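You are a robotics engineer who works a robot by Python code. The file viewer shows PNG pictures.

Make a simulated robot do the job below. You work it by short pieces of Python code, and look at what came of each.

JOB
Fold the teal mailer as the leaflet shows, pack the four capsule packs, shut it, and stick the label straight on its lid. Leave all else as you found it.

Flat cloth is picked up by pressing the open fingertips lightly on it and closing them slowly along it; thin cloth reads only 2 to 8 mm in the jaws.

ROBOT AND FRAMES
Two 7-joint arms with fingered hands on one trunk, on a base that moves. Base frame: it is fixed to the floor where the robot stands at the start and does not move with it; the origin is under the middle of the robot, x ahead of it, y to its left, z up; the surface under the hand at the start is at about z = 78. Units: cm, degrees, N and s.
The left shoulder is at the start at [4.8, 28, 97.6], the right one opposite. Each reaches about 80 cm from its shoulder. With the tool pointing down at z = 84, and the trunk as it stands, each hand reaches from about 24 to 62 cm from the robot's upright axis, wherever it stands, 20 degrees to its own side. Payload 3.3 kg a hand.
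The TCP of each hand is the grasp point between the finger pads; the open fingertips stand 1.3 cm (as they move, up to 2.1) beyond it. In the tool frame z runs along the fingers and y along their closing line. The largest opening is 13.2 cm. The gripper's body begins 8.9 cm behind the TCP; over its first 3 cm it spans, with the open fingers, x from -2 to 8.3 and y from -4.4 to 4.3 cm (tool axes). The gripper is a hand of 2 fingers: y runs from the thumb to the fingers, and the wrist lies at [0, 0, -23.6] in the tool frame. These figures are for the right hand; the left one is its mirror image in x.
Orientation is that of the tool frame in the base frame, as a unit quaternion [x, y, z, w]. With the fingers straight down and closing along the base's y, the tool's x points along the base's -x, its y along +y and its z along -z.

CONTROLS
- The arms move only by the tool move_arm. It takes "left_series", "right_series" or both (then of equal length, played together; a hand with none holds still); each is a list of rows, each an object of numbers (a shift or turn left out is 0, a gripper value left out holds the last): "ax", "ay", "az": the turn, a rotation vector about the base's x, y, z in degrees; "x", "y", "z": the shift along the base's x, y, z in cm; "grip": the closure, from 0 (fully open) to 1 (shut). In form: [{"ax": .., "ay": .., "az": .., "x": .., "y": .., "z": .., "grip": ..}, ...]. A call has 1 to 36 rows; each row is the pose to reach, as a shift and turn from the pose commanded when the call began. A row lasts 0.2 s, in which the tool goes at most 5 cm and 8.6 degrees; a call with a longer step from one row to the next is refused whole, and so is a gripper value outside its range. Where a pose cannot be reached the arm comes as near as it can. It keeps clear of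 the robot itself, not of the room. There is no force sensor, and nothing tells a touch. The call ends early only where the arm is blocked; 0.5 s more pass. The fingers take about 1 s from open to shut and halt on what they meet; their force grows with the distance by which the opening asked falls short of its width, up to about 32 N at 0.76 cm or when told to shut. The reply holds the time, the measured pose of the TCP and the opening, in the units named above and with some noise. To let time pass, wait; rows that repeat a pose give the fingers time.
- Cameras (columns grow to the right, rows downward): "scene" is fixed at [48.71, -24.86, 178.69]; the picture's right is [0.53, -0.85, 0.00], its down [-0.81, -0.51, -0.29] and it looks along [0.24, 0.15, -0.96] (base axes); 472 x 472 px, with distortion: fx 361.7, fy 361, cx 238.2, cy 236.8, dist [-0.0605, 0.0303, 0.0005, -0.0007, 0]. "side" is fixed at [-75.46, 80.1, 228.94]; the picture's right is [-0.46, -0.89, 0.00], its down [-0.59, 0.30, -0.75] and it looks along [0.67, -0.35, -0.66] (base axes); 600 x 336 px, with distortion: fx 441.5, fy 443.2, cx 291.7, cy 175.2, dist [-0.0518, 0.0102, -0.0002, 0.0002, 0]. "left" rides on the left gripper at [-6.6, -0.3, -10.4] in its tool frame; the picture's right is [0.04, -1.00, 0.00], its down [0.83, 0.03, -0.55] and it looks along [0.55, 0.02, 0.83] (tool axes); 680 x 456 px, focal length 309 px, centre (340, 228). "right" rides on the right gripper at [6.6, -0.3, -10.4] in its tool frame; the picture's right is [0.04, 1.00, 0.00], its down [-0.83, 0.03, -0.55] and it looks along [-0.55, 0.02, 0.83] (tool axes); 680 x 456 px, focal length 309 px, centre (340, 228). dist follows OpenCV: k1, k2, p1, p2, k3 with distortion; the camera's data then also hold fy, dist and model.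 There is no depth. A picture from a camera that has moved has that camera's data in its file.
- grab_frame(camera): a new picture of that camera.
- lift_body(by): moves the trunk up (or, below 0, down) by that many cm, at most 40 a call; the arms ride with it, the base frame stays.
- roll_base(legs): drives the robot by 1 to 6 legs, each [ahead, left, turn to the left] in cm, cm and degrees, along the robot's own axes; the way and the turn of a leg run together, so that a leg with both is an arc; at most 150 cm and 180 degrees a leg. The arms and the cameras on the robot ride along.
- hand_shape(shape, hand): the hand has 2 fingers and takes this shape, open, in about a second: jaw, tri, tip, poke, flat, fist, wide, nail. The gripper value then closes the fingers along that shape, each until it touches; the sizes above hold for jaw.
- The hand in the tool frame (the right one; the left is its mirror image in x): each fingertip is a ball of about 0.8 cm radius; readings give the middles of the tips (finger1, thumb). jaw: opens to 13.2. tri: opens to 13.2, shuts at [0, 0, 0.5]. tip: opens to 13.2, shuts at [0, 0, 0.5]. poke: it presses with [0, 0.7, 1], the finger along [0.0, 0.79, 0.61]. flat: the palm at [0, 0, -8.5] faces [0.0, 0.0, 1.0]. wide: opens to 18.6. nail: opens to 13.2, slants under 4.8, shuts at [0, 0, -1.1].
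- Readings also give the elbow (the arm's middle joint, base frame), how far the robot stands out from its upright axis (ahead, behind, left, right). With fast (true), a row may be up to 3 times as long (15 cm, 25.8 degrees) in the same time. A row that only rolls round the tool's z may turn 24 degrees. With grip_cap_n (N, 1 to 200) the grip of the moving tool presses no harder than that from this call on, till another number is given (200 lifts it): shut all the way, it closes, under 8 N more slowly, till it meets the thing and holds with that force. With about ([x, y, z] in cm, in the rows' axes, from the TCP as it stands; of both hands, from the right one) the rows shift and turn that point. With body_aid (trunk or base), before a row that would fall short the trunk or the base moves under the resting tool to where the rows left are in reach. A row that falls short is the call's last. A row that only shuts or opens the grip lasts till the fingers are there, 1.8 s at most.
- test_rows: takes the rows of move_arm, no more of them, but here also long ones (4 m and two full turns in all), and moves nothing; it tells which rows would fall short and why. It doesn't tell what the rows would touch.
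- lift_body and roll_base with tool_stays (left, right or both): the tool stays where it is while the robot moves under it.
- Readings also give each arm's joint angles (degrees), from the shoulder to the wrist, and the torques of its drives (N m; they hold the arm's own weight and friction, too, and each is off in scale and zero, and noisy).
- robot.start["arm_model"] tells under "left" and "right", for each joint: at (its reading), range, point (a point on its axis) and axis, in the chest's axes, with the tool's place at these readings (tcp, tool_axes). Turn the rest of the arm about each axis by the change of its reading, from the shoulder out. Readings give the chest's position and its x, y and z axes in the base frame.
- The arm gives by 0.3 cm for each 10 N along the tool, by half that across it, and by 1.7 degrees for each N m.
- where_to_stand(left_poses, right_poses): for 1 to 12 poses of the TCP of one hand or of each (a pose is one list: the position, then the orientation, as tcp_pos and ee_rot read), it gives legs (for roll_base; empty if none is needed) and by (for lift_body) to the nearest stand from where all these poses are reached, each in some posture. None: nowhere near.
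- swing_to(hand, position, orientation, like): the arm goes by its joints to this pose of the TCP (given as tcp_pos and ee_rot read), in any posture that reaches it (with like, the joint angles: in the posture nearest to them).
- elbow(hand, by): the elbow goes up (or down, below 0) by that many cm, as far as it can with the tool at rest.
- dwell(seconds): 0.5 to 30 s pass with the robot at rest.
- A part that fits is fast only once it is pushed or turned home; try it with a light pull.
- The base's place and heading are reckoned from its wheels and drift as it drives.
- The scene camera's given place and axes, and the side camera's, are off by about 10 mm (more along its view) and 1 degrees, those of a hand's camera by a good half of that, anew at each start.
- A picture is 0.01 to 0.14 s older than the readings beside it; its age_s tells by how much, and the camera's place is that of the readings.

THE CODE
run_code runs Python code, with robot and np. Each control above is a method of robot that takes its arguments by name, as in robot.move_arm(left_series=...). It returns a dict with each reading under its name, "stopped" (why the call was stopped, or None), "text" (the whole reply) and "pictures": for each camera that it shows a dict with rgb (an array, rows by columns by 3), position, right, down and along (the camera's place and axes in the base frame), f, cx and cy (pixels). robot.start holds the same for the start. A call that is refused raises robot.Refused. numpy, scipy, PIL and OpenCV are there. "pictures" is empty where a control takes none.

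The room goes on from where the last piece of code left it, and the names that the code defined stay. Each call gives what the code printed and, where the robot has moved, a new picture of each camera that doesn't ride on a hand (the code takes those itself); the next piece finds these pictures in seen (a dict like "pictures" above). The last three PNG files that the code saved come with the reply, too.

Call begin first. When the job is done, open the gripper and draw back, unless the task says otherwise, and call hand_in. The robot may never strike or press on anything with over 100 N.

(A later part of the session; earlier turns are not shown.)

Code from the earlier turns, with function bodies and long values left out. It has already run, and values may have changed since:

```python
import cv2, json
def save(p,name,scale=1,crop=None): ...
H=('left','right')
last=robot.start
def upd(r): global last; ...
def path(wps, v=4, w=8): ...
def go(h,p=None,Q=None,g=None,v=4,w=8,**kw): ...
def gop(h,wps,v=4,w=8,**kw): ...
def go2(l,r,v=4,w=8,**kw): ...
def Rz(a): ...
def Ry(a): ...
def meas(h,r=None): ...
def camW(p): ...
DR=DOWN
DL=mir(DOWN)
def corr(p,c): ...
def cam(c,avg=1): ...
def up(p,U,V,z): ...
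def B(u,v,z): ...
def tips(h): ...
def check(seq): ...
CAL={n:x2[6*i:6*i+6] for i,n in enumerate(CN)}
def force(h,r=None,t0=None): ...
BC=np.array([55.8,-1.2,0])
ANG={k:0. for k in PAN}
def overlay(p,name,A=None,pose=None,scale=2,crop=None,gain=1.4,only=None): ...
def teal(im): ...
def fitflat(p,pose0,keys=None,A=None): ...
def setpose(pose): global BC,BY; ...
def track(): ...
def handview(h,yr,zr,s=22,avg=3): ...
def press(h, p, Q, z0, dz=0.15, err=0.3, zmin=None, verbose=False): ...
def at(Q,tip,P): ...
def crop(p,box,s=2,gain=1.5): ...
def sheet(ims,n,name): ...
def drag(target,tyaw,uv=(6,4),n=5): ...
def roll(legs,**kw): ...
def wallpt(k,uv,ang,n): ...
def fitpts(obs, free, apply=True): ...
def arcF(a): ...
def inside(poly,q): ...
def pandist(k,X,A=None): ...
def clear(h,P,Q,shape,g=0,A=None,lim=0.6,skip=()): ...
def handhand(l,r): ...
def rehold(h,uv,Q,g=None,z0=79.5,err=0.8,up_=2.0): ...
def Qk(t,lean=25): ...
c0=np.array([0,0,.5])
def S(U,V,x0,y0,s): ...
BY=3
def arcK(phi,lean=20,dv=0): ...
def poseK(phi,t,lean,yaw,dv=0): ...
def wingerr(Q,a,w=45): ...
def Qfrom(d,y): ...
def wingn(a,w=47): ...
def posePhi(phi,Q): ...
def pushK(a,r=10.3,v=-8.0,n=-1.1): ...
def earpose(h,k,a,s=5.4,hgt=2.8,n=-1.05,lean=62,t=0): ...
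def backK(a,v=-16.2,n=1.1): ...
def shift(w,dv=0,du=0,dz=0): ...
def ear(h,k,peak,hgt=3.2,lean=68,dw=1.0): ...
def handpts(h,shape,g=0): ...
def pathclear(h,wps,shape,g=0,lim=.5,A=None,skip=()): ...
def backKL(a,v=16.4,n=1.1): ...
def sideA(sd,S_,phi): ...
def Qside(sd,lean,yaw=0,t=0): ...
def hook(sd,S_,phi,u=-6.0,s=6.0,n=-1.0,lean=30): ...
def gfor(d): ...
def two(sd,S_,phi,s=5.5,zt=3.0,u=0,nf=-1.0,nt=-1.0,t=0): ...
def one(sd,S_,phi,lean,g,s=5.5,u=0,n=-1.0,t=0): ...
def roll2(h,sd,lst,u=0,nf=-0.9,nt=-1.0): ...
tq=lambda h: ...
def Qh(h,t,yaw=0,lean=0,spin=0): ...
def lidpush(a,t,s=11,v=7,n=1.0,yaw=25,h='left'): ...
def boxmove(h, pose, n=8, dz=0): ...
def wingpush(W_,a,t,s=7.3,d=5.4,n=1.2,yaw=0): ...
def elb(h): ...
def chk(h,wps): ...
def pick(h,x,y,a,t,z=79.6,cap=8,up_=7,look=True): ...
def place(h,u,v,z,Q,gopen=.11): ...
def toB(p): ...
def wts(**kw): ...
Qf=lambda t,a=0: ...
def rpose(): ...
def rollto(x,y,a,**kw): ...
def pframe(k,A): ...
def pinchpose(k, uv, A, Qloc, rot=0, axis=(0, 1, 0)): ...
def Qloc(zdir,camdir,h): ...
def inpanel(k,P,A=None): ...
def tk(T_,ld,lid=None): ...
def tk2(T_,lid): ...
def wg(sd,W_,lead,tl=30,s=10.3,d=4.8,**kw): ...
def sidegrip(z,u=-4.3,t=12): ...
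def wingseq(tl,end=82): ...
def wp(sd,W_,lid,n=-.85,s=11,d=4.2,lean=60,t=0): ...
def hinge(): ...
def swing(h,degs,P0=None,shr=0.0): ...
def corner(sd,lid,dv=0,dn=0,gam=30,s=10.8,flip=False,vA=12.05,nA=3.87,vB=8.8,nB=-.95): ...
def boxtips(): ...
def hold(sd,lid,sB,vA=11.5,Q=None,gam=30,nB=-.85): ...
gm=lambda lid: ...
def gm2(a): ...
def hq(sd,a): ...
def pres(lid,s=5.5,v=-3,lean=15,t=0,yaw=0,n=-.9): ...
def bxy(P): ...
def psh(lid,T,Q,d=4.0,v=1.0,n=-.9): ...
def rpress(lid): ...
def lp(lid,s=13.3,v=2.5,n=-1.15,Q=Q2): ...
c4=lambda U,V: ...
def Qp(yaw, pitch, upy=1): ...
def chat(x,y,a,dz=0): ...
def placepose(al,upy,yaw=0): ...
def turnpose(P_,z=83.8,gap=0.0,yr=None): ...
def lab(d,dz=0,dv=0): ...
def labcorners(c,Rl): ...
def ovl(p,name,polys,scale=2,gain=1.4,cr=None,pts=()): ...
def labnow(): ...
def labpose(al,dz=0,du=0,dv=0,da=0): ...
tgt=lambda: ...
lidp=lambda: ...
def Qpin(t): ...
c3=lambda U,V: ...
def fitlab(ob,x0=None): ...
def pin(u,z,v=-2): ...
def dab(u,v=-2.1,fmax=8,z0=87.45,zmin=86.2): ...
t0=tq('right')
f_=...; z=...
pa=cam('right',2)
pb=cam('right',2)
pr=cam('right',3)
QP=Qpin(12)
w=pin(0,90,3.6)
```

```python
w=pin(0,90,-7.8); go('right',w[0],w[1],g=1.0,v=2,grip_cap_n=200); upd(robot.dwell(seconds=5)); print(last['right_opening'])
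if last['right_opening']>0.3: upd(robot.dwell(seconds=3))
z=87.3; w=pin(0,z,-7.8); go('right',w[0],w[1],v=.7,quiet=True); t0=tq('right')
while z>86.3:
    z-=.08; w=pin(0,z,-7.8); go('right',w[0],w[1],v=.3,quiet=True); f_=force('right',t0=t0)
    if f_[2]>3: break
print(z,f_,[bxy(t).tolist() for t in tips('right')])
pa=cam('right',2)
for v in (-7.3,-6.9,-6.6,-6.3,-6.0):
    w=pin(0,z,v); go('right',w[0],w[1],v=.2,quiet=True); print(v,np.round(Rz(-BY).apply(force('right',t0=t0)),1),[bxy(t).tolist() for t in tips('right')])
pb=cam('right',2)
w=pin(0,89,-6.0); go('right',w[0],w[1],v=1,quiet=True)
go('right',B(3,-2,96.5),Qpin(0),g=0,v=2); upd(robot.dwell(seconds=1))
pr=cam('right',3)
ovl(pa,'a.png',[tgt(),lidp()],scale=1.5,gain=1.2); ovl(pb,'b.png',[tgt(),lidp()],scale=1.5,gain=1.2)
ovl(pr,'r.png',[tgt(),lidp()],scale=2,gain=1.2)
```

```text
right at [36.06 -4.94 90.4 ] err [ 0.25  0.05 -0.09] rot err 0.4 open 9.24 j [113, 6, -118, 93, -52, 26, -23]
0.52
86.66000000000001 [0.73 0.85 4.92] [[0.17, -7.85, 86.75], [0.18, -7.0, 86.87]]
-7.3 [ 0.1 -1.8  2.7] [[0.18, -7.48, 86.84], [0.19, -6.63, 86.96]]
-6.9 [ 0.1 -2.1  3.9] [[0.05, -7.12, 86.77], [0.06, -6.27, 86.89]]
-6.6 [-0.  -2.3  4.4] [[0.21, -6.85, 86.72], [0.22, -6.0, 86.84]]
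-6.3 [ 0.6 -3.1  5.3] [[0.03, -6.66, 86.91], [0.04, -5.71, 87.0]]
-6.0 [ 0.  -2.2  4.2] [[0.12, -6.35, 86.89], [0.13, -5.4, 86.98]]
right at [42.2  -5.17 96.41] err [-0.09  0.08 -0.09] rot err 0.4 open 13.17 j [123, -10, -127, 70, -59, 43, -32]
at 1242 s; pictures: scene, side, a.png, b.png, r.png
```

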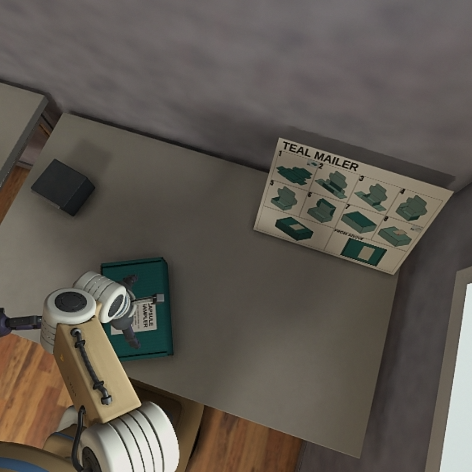

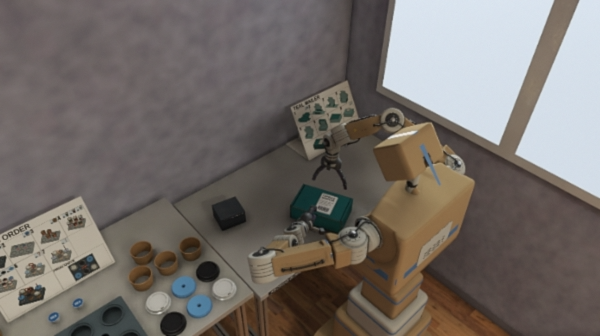

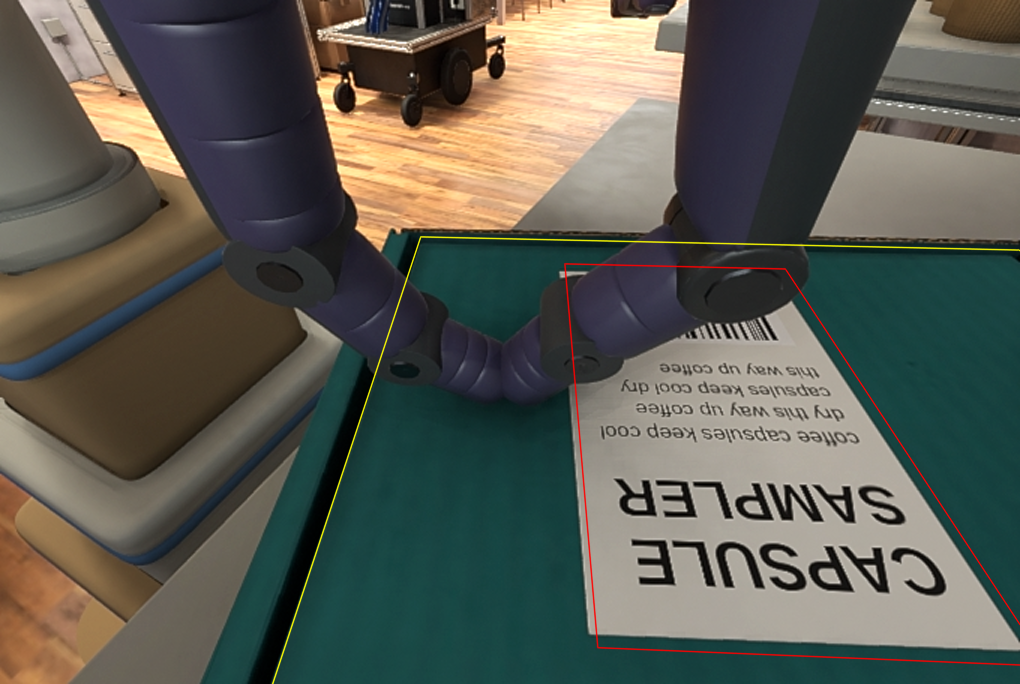

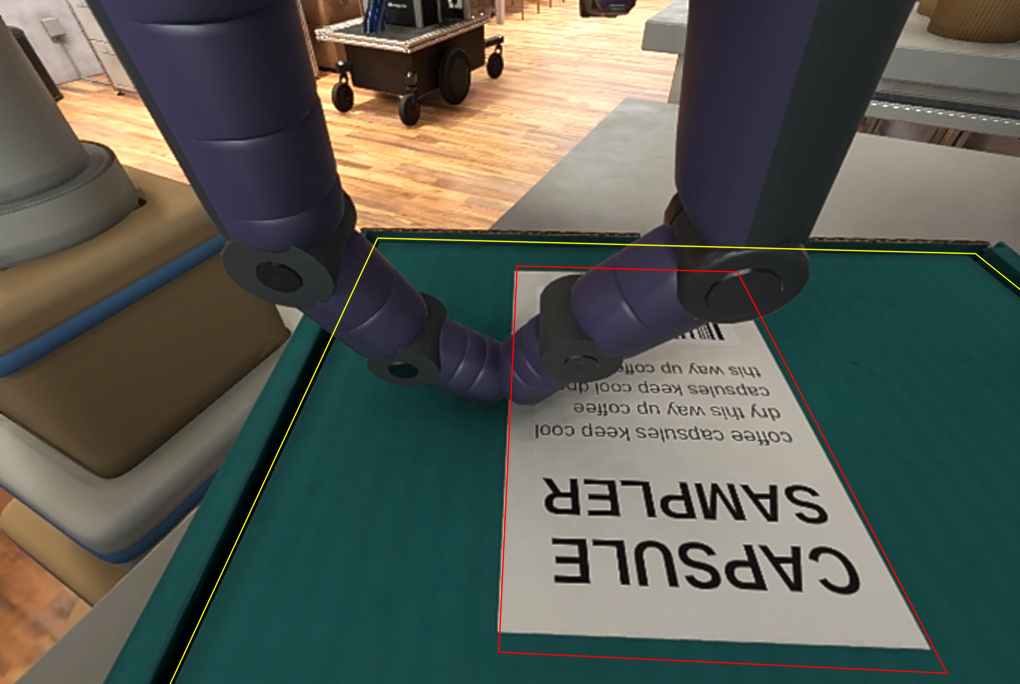

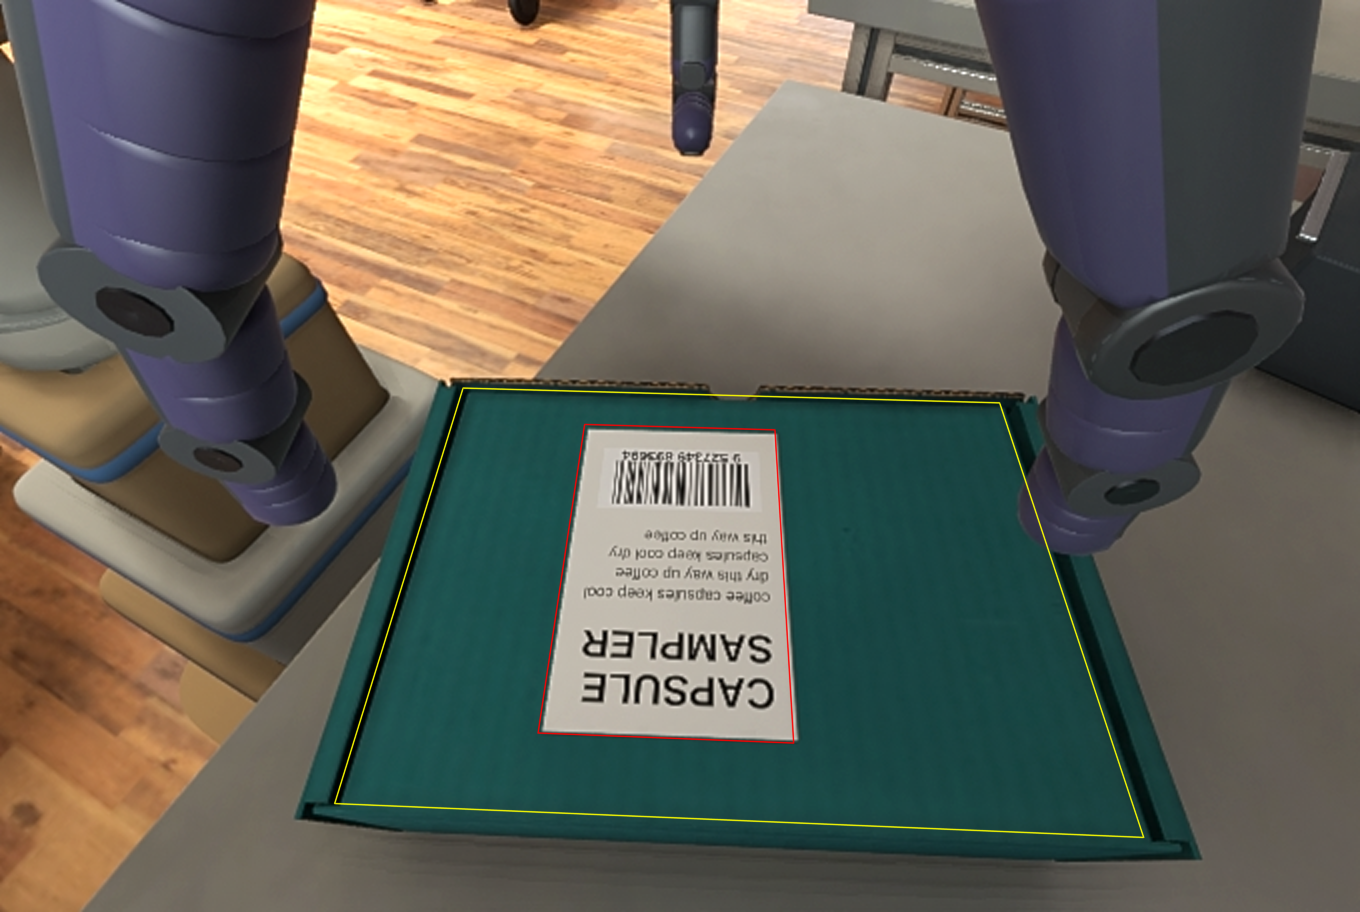

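```python
Hm=cv2.getPerspectiveTransform(np.float32([(298,817),(1199,857),(1034,398),(441,381)]),np.float32([(8,-12.45),(8,12.45),(-8,12.45),(-8,-12.45)]))
lb=cv2.perspectiveTransform(np.float32([[(543,731),(798,741),(777,433),(587,429)]]),Hm)[0]; print(lb,lb.mean(0))
d=(lb[0]+lb[1]-lb[2]-lb[3]); print('yaw',np.degrees(np.arctan2(d[1],d[0])))
p0_=camW(robot.start['pictures']['scene']); p0_['name']='scene'; p0_=corr(p0_,CAL['scene'])
A0={k:0 for k in ANG}
overlay(p0_,'s0.png',A=A0,pose=(42,0,0),scale=2,only=['base','F','K','lid'])
```

```text
[[ 5.52 -5.92]
 [ 5.5   1.73]
 [-5.81  1.68]
 [-5.72 -5.95]] [-0.13 -2.11]
yaw 0.21560957
at 1242 s; pictures: s0.png
```

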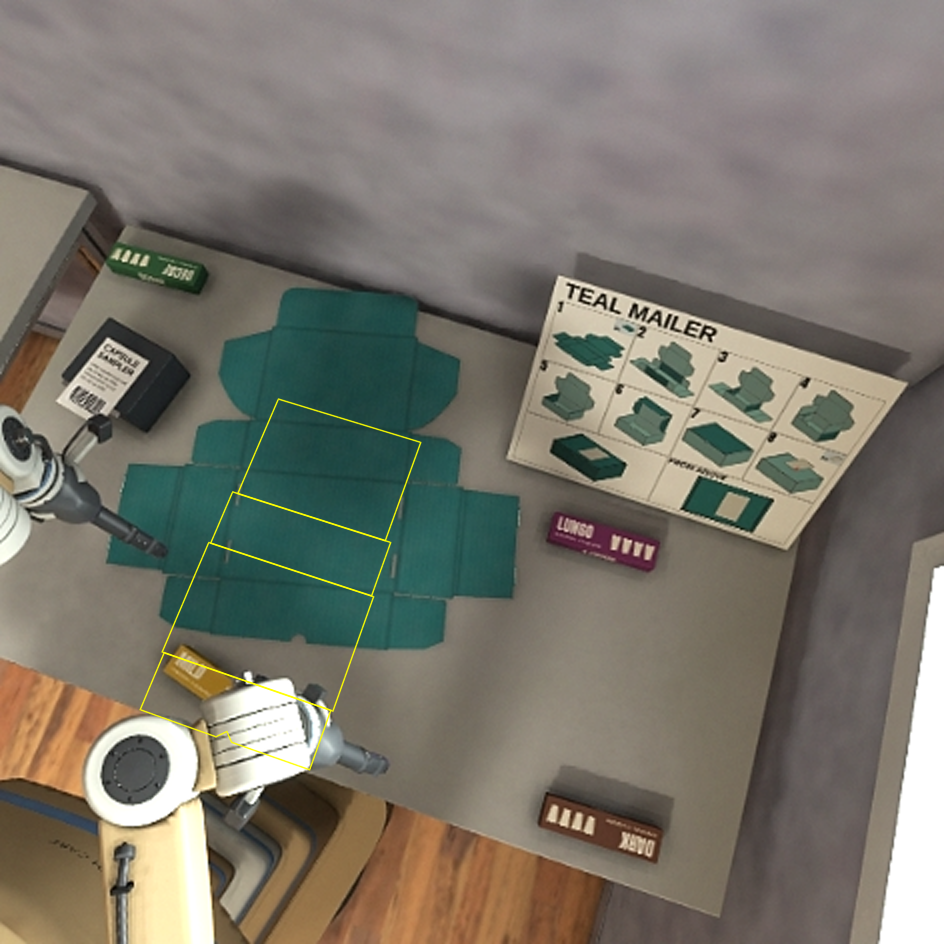

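```python
Bs=[up(p0_,U,V,78.2) for U,V in ((236,468),(411,484),(392,594),(218,577))]; print(np.round(Bs,1),np.mean(Bs,0)); d=Bs[0]+Bs[1]-Bs[2]-Bs[3]; print(np.degrees(np.arctan2(d[1],d[0])))
go('right',B(8,-4,101),Qpin(0),v=2,quiet=True)
l=[((40,22,98),Qp(-50,35,1),0.0),((46,24,100),Rz(-25)*Ry(-35)*DL,None),((50,20,98),Rz(-10)*Ry(-10)*DL,None)]
r=[((40,-20,101),Rz(70)*Ry(-5)*DR,None),((37,-22,100),Rz(25)*Ry(-5)*DR,None),((34,-22,98),Rz(-20)*Ry(-5)*DR,None)]
print(check(path({'left':l,'right':r},3,8)),pathclear('left',l,'jaw',0,lim=2),pathclear('right',r,'jaw',0,lim=2))
go2(l,r,v=3); upd(robot.dwell(seconds=1))
TF={h:meas(h)[1].inv().apply(tips(h)[0]-meas(h)[0]) for h in H}; print(TF)
P0_=np.array([BC[0],BC[1],BY]); P2=np.array([46,-1.5,12.])
def posts(t,z=83.3,gap=0.):
    P_=P0_*(1-t)+P2*t; c=np.array([P_[0],P_[1],0]); Rr=Rz(P_[2])
    Ql_=Rz(-20+25*t)*Ry(-5-5*t)*DL; Qr_=Rz(-25+35*t)*Ry(-5-10*t)*DR
    return (c+Rr.apply([-5.5,13.4+gap,z])-Ql_.apply(TF['left']),Ql_,None),(c+Rr.apply([5.5,-13.4-gap,z])-Qr_.apply(TF['right']),Qr_,None)
T_=[posts(0,z=91,gap=1.3),posts(0,gap=1.3)]+[posts(t) for t in np.linspace(0,1,13)]
print(chk('left',[a for a,b in T_])); print(chk('right',[b for a,b in T_]))
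for t in (0,.5,1):
    setpose(P0_*(1-t)+P2*t); a,b=posts(t); print(t,clear('left',a[0],a[1],'jaw',0,lim=.3),clear('right',b[0],b[1],'jaw',0,lim=.3))
setpose(P0_)
```

```text
[[ 61.2  13.   78.2]
 [ 66.7 -11.9  78.2]
 [ 51.  -14.6  78.2]
 [ 45.8   9.1  78.2]] [56.18 -1.1  78.2 ]
11.811350012749363
(True, 'every row is in reach') {} {}
left at [49.96 19.99 97.82] err [-0.04 -0.01 -0.18] rot err 0.3 open 13.0 j [120, 14, -121, 74, -67, 25, 51]
right at [ 34.01 -22.11  97.89] err [ 0.01 -0.11 -0.11] rot err 0.2 open 13.21 j [130, 28, -115, 120, -70, 21, 109]
{'left': array([0.01, 7.35, 0.51]), 'right': array([0.02, 7.37, 0.54])}
left hand would fall short: row 3, 4, 5, 6 (row 3: joint 3 at its end (1 is at the shoulder); short by 2.1 cm and 2.0 degrees; another posture of the arm reaches the last pose; with body_aid the robot looks for a place from which 
True
0 {'eFL:f1mid': 0.2, 'SL:f1mid': -0.1, 'SL:f1dist': 0.1, 'SL:f1distTIP': 0.1, 'PL:f1mid': 0.1} {'SR:f1mid': 0.2, 'SR:f1dist': 0.2, 'SR:f1distTIP': 0.1, 'PR:f1mid': 0.3}
0.5 {'eFL:f1mid': 0.3, 'SL:f1mid': -0.0, 'SL:f1dist': 0.1, 'SL:f1distTIP': 0.1, 'PL:f1mid': 0.1} {'SR:f1mid': 0.2, 'SR:f1dist': 0.3, 'SR:f1distTIP': 0.1}
1 {'SL:f1mid': 0.1, 'SL:f1dist': 0.2, 'SL:f1distTIP': 0.1, 'PL:f1mid': 0.3} {'SR:f1mid': 0.1, 'SR:f1dist': 0.2, 'SR:f1distTIP': 0.1, 'PR:f1mid': 0.2}
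at 1250 s; pictures: scene, side
```

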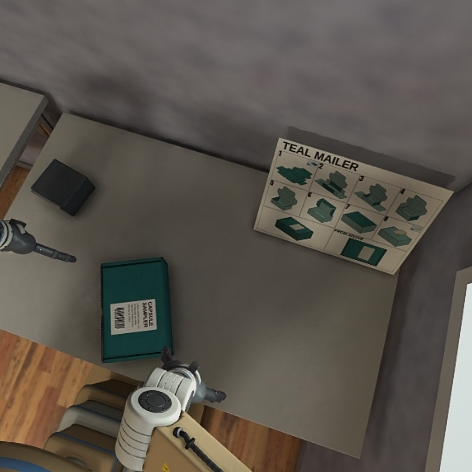

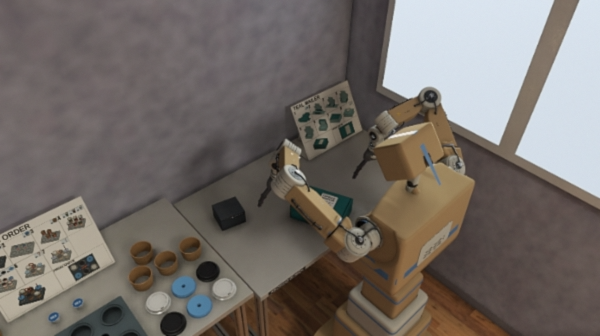

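```python
rollto(2.5,0,0)
T_=[posts(0,z=91,gap=1.4),posts(0,gap=1.4)]+[posts(t,gap=.12) for t in np.linspace(0,1,13)]
a_,b_=chk('left',[a for a,b in T_]),chk('right',[b for a,b in T_]); print(a_,b_)
if a_ is True and b_ is True:
    go2([T_[0][0]],[T_[0][1]],v=2.5)
    pl=cam('left',1); pr=cam('right',1); ps=cam('scene',1)
    overlay(pl,'l.png',gain=1.5,scale=1.5,only=['lid','F','SL','SR']); overlay(pr,'r.png',gain=1.5,scale=1.5,only=['lid','F','SL','SR'])
```

```text
robot [ 2.07 -0.08] 0.10000000000000142 None
True True
left at [56.53 16.33 91.47] err [-0.05  0.01 -0.04] rot err 0.2 open 13.0 j [109, -2, -132, 48, -62, 38, 35]
right at [ 28.27 -19.44  91.62] err [-0.23  0.01  0.08] rot err 0.3 open 13.21 j [123, 21, -112, 144, -65, 6, 144]
at 1254 s; pictures: scene, side, l.png, r.png
```

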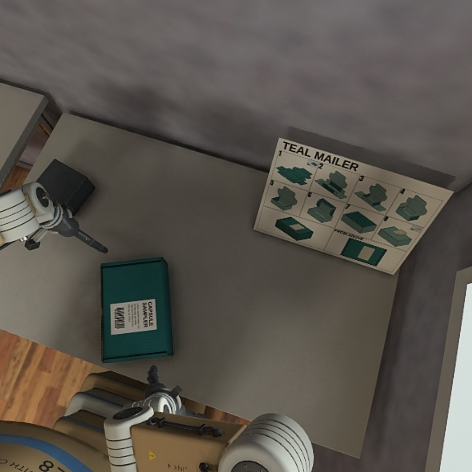

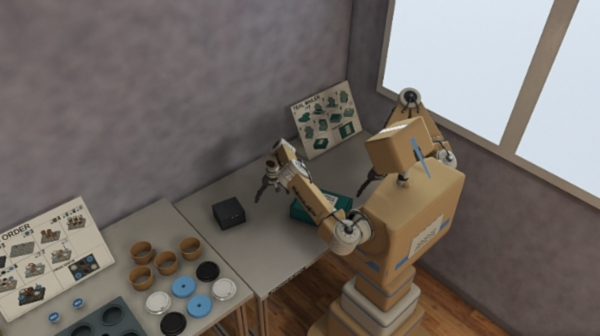

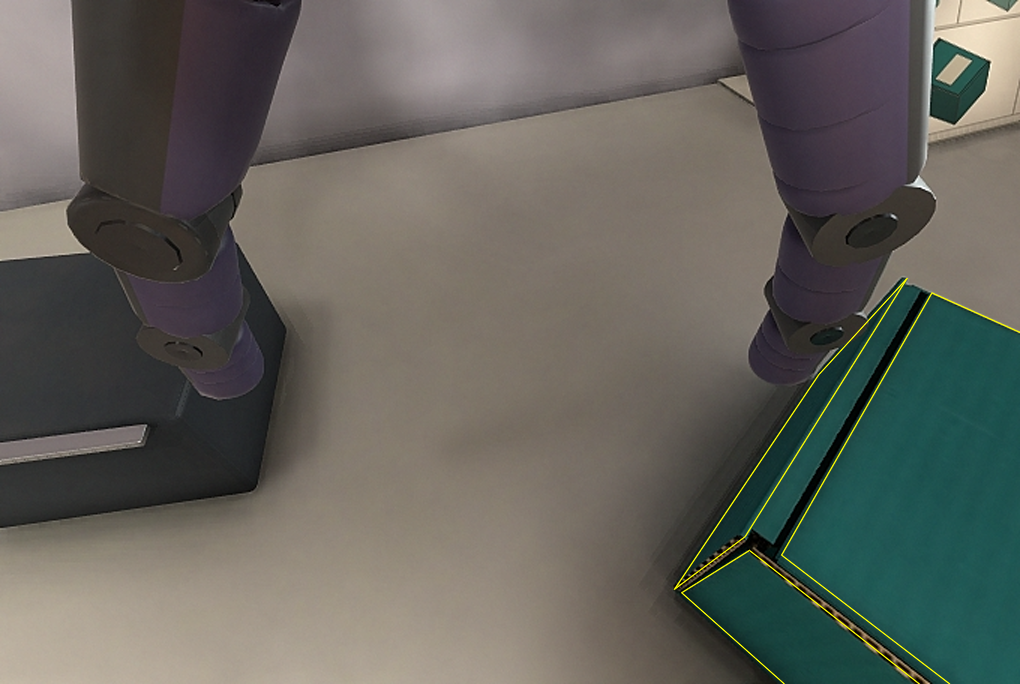

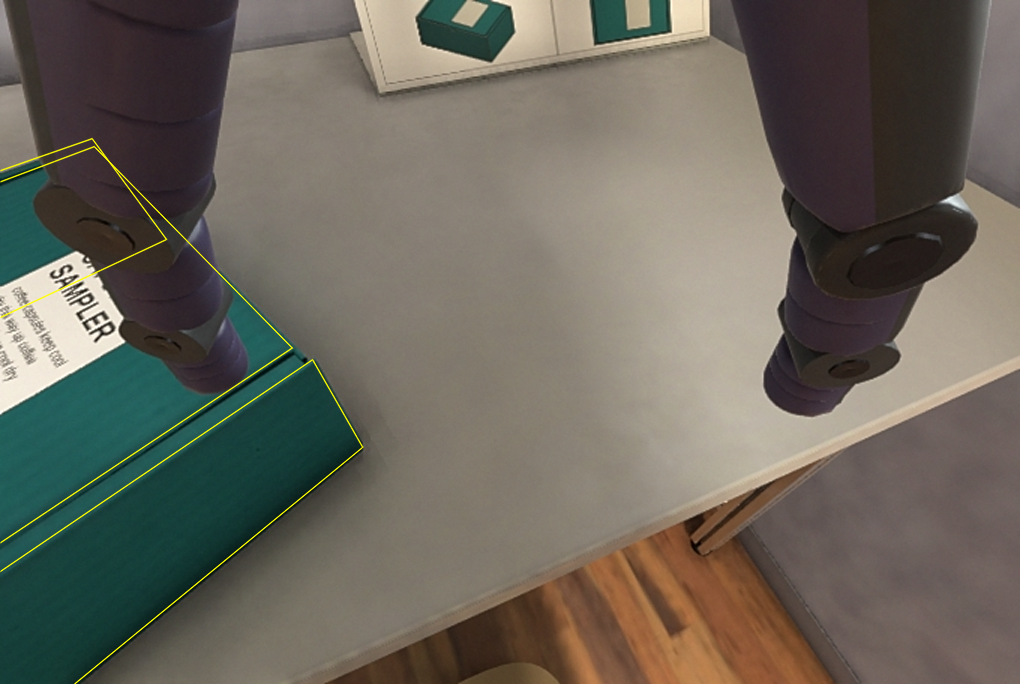

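```python
go2([T_[1][0]],[T_[1][1]],v=2)
t0l,t0r=tq('left'),tq('right')
go2([a for a,b in T_[2:9]],[b for a,b in T_[2:9]],v=0.8,w=3)
setpose(P0_*.5+P2*.5)
pl=cam('left',1); pr=cam('right',1); ps=cam('scene',2)
overlay(pl,'l.png',gain=1.5,scale=1.2,only=['lid','F','SL','SR']); overlay(pr,'r.png',gain=1.5,scale=1.2,only=['lid','F','SL','SR']); overlay(ps,'s.png',scale=4,crop=(10,230,230,410),gain=1.9,only=['lid','F','SL','SR'])
```

```text
left at [56.54 16.22 83.87] err [-0.04 -0.1   0.06] rot err 0.2 open 13.0 j [99, -3, -133, 44, -57, 32, 36]
right at [ 28.45 -19.56  83.88] err [-0.05 -0.11  0.04] rot err 0.3 open 13.21 j [108, 17, -120, 138, -66, -11, 141]
left at [46.62 20.23 83.68] err [ 0.09 -0.01 -0.12] rot err 0.4 open 12.95 j [101, 23, -113, 94, -66, 0, 63]
right at [ 42.2  -23.5   84.02] err [ 0.   -0.06  0.18] rot err 0.1 open 13.21 j [110, 27, -125, 113, -60, -5, 89]
at 1260 s; pictures: scene, side, l.png, r.png, s.png
```

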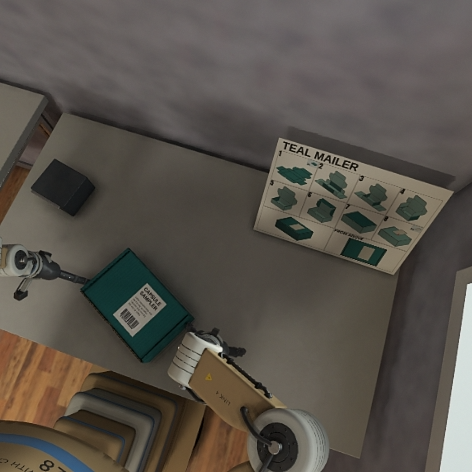

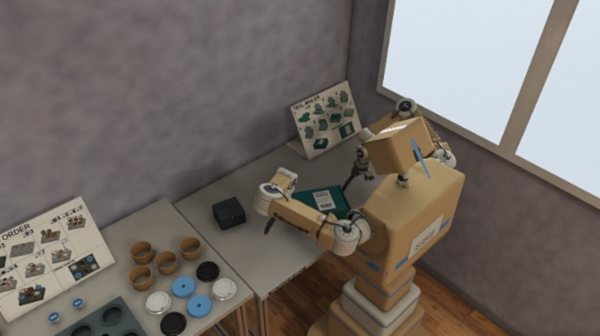

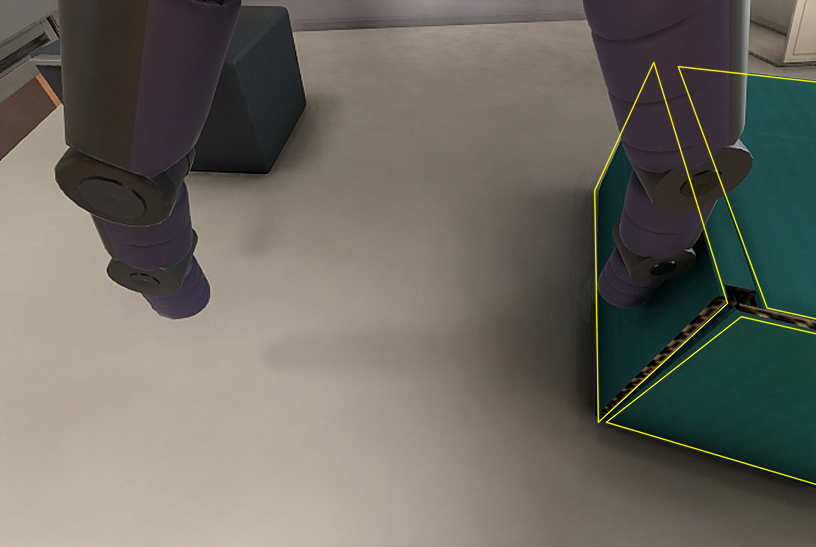

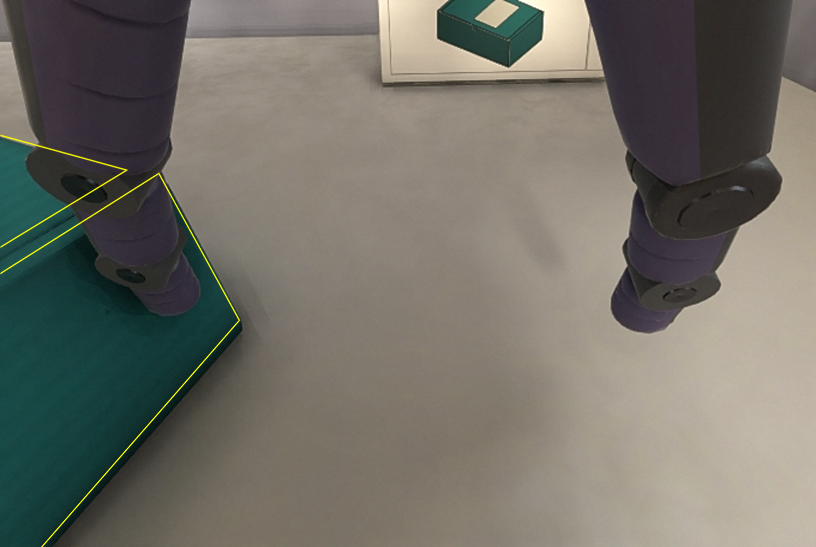

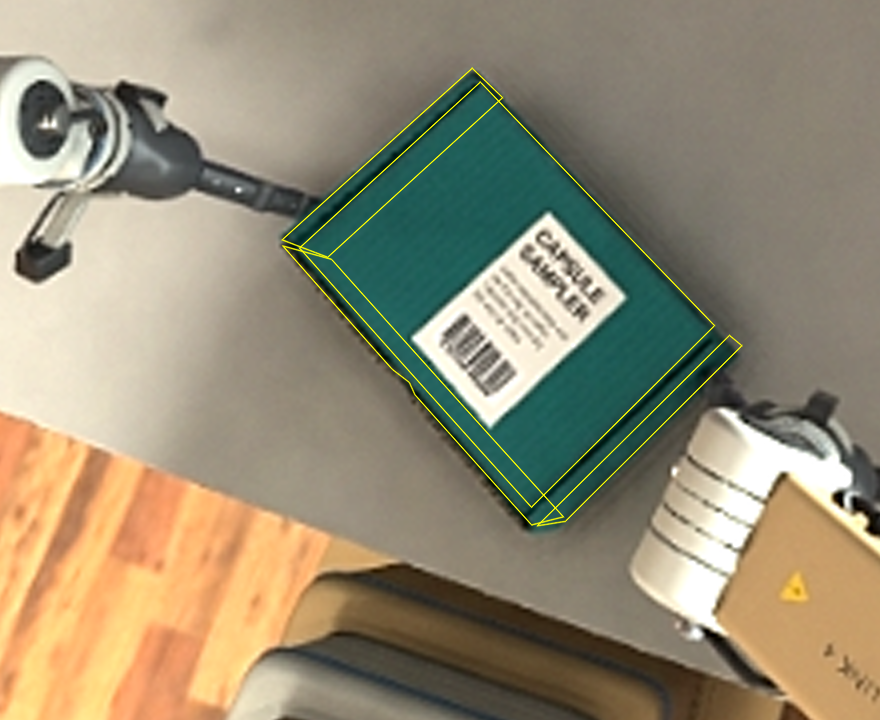

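```python
go2([a for a,b in T_[9:]],[b for a,b in T_[9:]],v=0.8,w=3)
setpose(P2)
e1=posts(1,gap=1.8); e2=posts(1,z=94,gap=2.5)
go2([e1[0],e2[0]],[e1[1],e2[1]],v=2)
go('right',(46,-32,100),Rz(15)*Ry(-15)*DR,v=3)
Qs=Rz(BY)*Ry(-20)*DL
def fp(u,z): return (B(u,0,z)-Qs.apply(c0),Qs,None)
wps=[(B(-10,10,96),Rz(BY)*Ry(-12)*DL,None),fp(-11.5,93),fp(-11,83),fp(-9.1,83),fp(1,83),fp(-2,83),fp(-4,94)]
print(chk('left',wps),pathclear('left',wps[:3],'jaw',0,lim=1),clear('left',*wps[3][:2],'jaw',0,lim=.4))
pl=cam('left',1); pr=cam('right',1); ps=cam('scene',2)
overlay(pr,'r.png',gain=1.5,scale=1.2,only=['lid','F','SL','SR']); overlay(ps,'s.png',scale=4,crop=(10,230,230,410),gain=1.9,only=['lid','F','SL','SR'])
```

```text
left at [37.15 17.9  83.7 ] err [ 0.08  0.   -0.1 ] rot err 0.2 open 13.11 j [102, 21, -114, 121, -70, -12, 103]
right at [ 55.24 -20.95  84.01] err [-0.11 -0.09  0.18] rot err 0.1 open 13.21 j [103, 17, -125, 77, -52, 5, 53]
left at [36.51 20.25 94.54] err [-0.06  0.02  0.04] rot err 0.2 open 13.01 j [124, 27, -112, 130, -70, 8, 105]
right at [ 55.87 -23.09  94.64] err [0.02 0.09 0.11] rot err 0.1 open 13.21 j [117, 21, -123, 79, -60, 16, 50]
right at [ 46.05 -32.07 100.16] err [ 0.05 -0.07  0.16] rot err 0.1 open 13.21 j [134, 46, -123, 109, -68, 15, 46]
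left hand would fall short: row 6, 7, 8, 9, 10, 11, 12, 13, 14, 15, 16, 17, 18 (row 6: the arm would meet the robot's body; short by 2.3 cm and 2.0 degrees; no clear posture reaches the last pose from here; it does with the base - {} {'F:thdist': 0.3, 'F:thdistTIP': 0.0, 'F:f1dist': 0.3, 'F:f1distTIP': 0.0}
at 1269 s; pictures: scene, side, r.png, s.png
```

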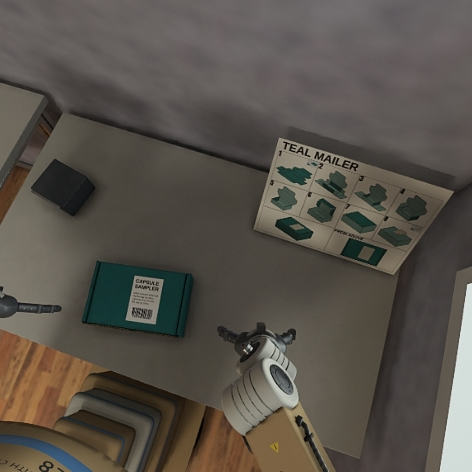

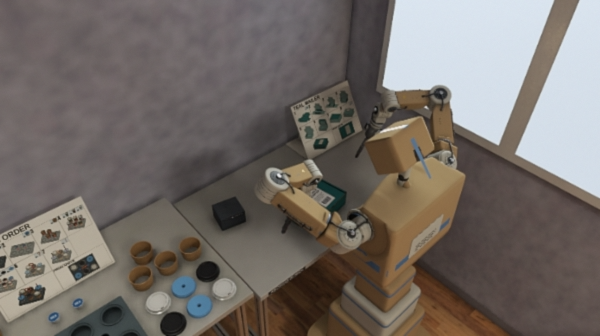

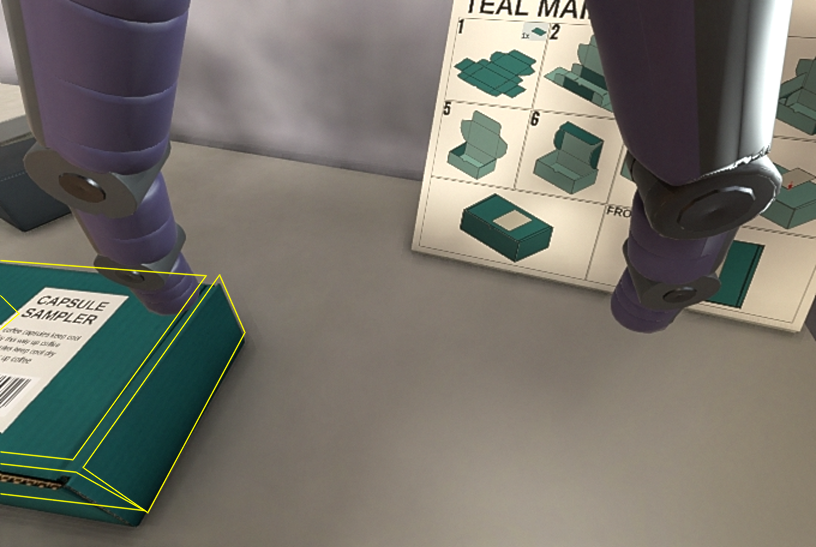

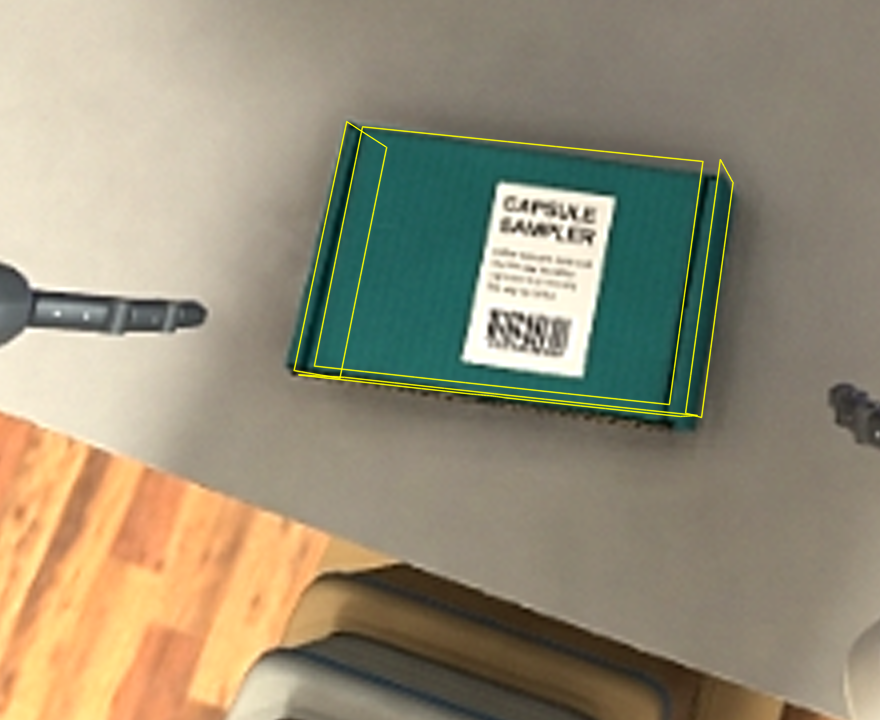

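```python
setpose((45.6,-1.5,10.2))
go('left',(38,30,100),Rz(-10)*Ry(-15)*DL,v=3)
Qs=Rz(11.5)*Ry(-15)*DR
def fp(u,z): return (B(u,0,z)-Qs.apply(c0),Qs,None)
wps=[(B(-8,-14,97),Qs,None),fp(-11.5,93),fp(-11,83),fp(-9.3,83),fp(1.2,83),fp(-1.5,83),fp(-4,94)]
ok=chk('right',wps); print(ok,pathclear('right',wps[:3],'jaw',0,lim=1),clear('right',*wps[3][:2],'jaw',0,lim=.4))
```

```text
left at [38.05 30.11 99.8 ] err [ 0.05  0.11 -0.2 ] rot err 0.2 open 13.01 j [137, 51, -117, 132, -73, 12, 69]
True {} {'F:thmid': 0.3, 'F:thdist': 0.3, 'F:thdistTIP': 0.1, 'F:f1distTIP': 0.4}
at 1270 s; pictures: scene, side
```

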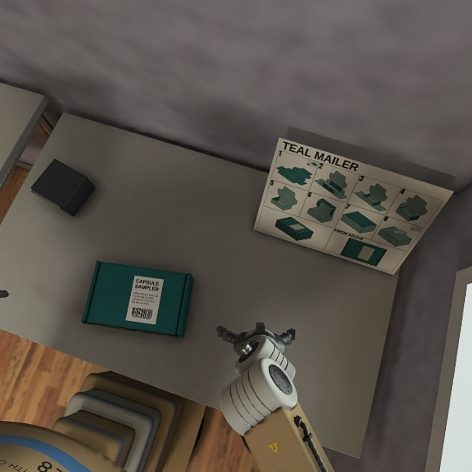

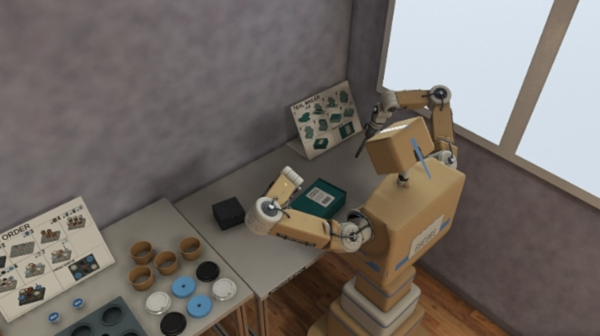

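```python
gop('right',wps[:3],v=2.5); gop('right',wps[3:5],v=0.7); gop('right',wps[5:],v=2)
setpose((45.6+10.3*np.cos(np.radians(10.2)),-1.5+10.3*np.sin(np.radians(10.2)),11.5))
go('right',(46,-22,94),Rz(45)*Ry(-25)*DR,v=3)
go('left',(44,20,94),Rz(-35)*Ry(-25)*DL,v=3)
upd(robot.dwell(seconds=8))
pl=cam('left',3); pr=cam('right',3); ps=cam('scene',3)
save(crop(pl,(100,60,600,400),2.5,1.5),'l.png'); save(crop(pr,(100,60,600,400),2.5,1.5),'r.png'); save(crop(ps,(0,100,472,472),2.5,1.5),'s.png')
```

```text
right at [34.57 -3.39 83.65] err [-0.08  0.08  0.17] rot err 0.3 open 13.21 j [109, -10, -118, 112, -60, -10, 108]
right at [46.55 -1.34 83.66] err [-0.1  -0.02  0.18] rot err 0.2 open 13.14 j [104, -11, -122, 79, -56, 4, 81]
right at [41.5  -2.22 94.57] err [-0.03  0.01  0.09] rot err 0.2 open 13.14 j [120, -5, -108, 99, -66, 10, 93]
right at [ 46.   -21.9   94.14] err [-0.    0.1   0.14] rot err 0.3 open 13.14 j [122, 45, -121, 116, -49, 4, 27]
left at [43.97 19.87 93.98] err [-0.03 -0.13 -0.02] rot err 0.2 open 13.01 j [119, 42, -116, 124, -55, -5, 46]
at 1293 s; pictures: scene, side, l.png, r.png, s.png
```

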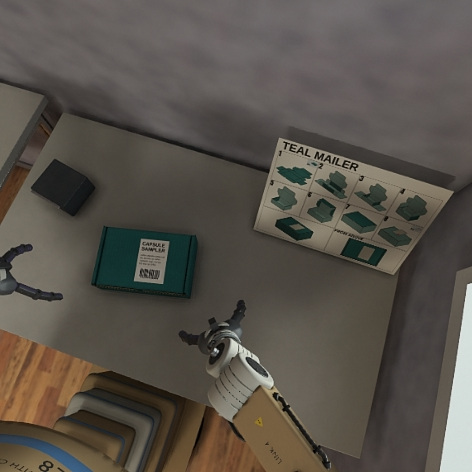

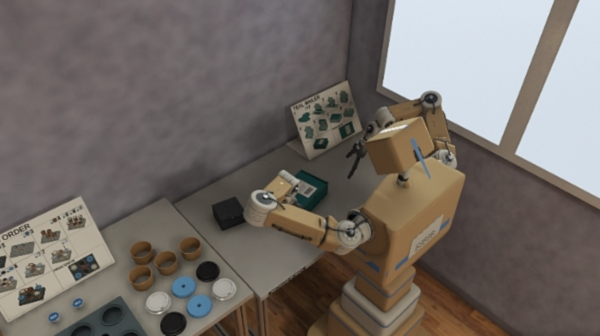

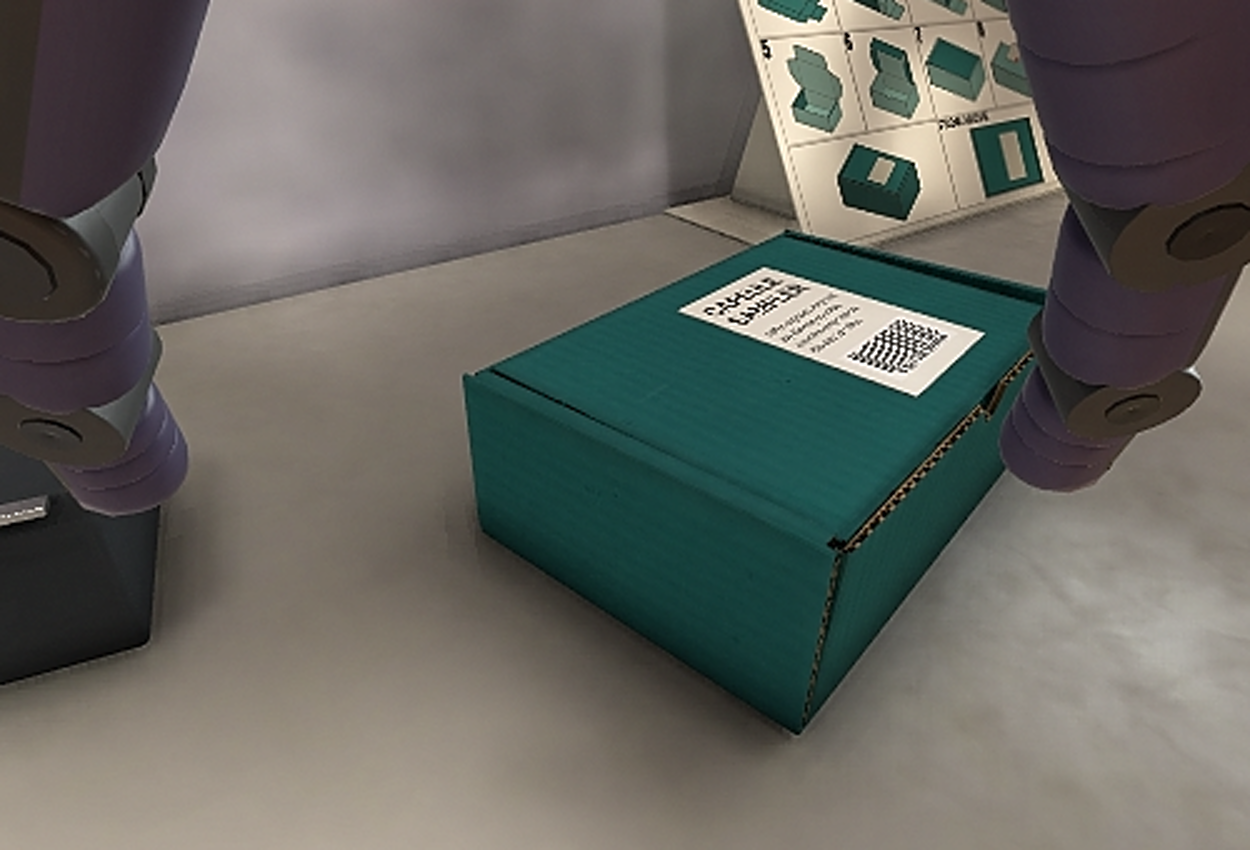

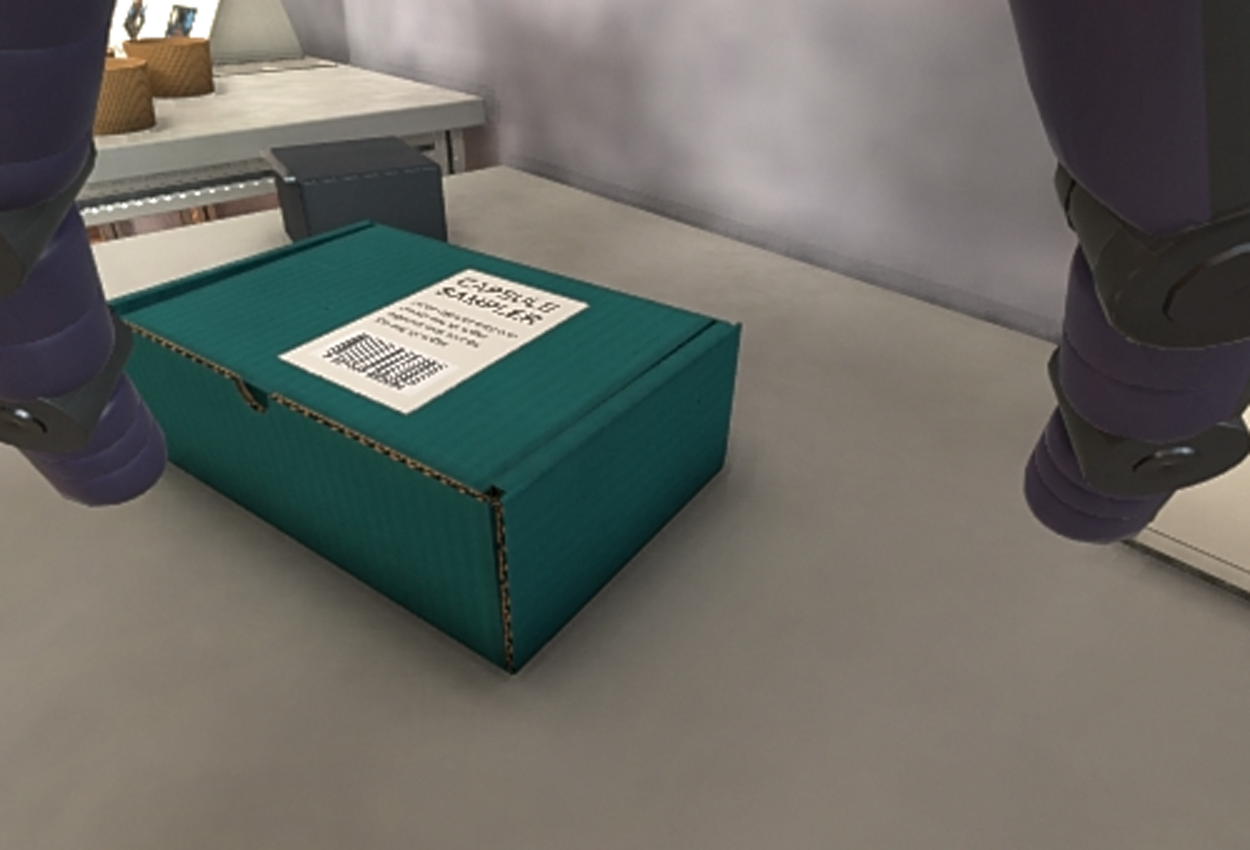

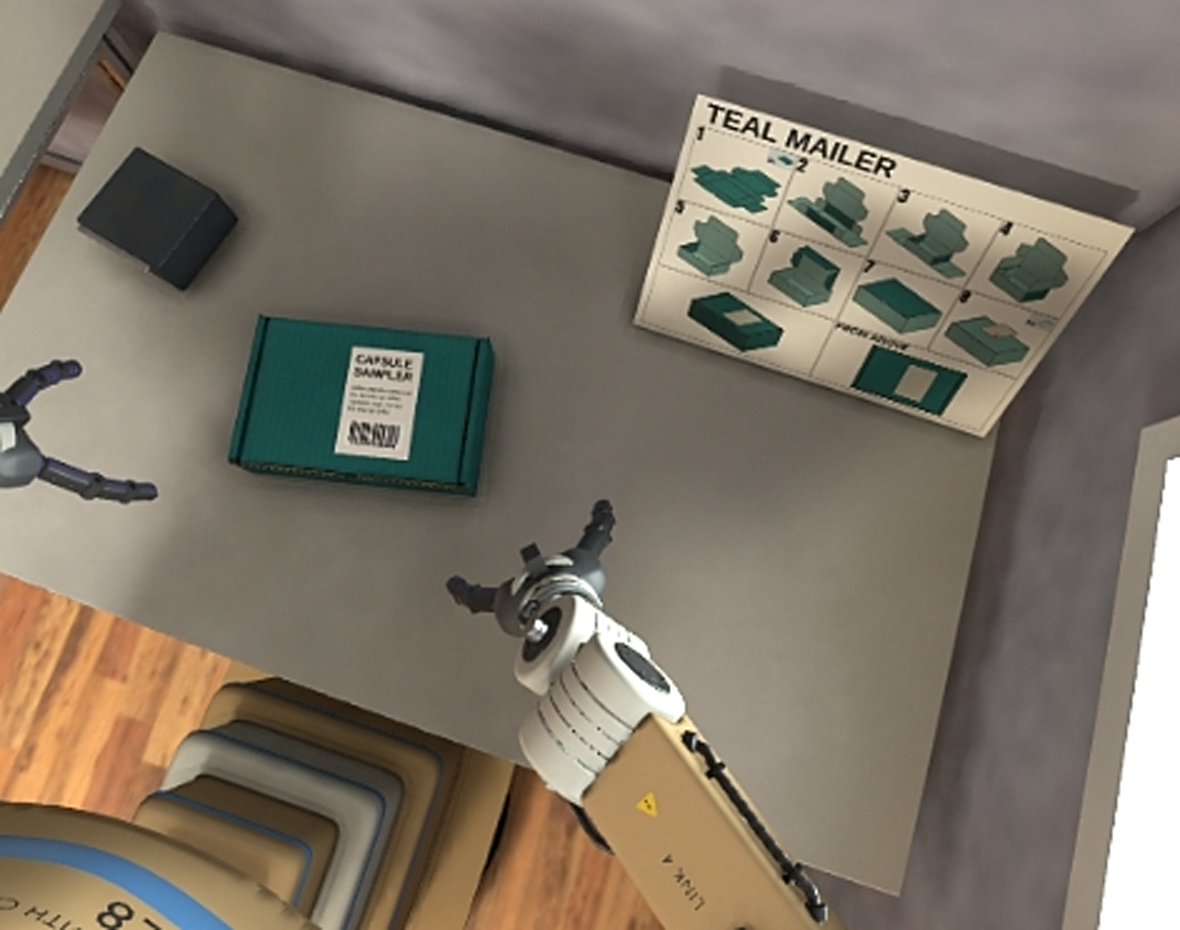

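```python
go2([((42,24,102),Rz(-15)*Ry(-15)*DL,0.0)],[((43,-25,102),Rz(15)*Ry(-15)*DR,0.0)],v=3)
rollto(-10,0,0)
upd(robot.dwell(seconds=10))
a=robot.start['pictures']['side']['rgb']; b=robot.grab_frame(camera='side')['pictures']['side']['rgb']
save(cv2.resize(np.vstack([a[60:,:480],b[60:,:480]]),None,fx=2,fy=2,interpolation=cv2.INTER_CUBIC),'side.png')
a=robot.start['pictures']['scene']['rgb']; b=robot.grab_frame(camera='scene')['pictures']['scene']['rgb']
save(cv2.resize(np.clip(np.hstack([a,b])*1.3,0,255).astype(np.uint8),None,fx=1.6,fy=1.6,interpolation=cv2.INTER_CUBIC),'scene.png')
print(last['left_opening'],last['right_opening'],meas('left')[0],meas('right')[0])
```

```text
left at [ 42.12  23.89 101.98] err [ 0.12 -0.11 -0.02] rot err 0.2 open 13.01 j [134, 38, -113, 120, -71, 16, 66]
right at [ 42.99 -25.09 102.15] err [-0.01 -0.09  0.15] rot err 0.2 open 13.14 j [135, 38, -116, 117, -69, 17, 63]
robot [-10.11  -0.3 ] -0.09999999999999964 None
13.01 13.14 [ 30.23  23.99 101.91] [ 30.96 -25.04 102.05]
at 1306 s; pictures: scene, side, side.png, scene.png
```

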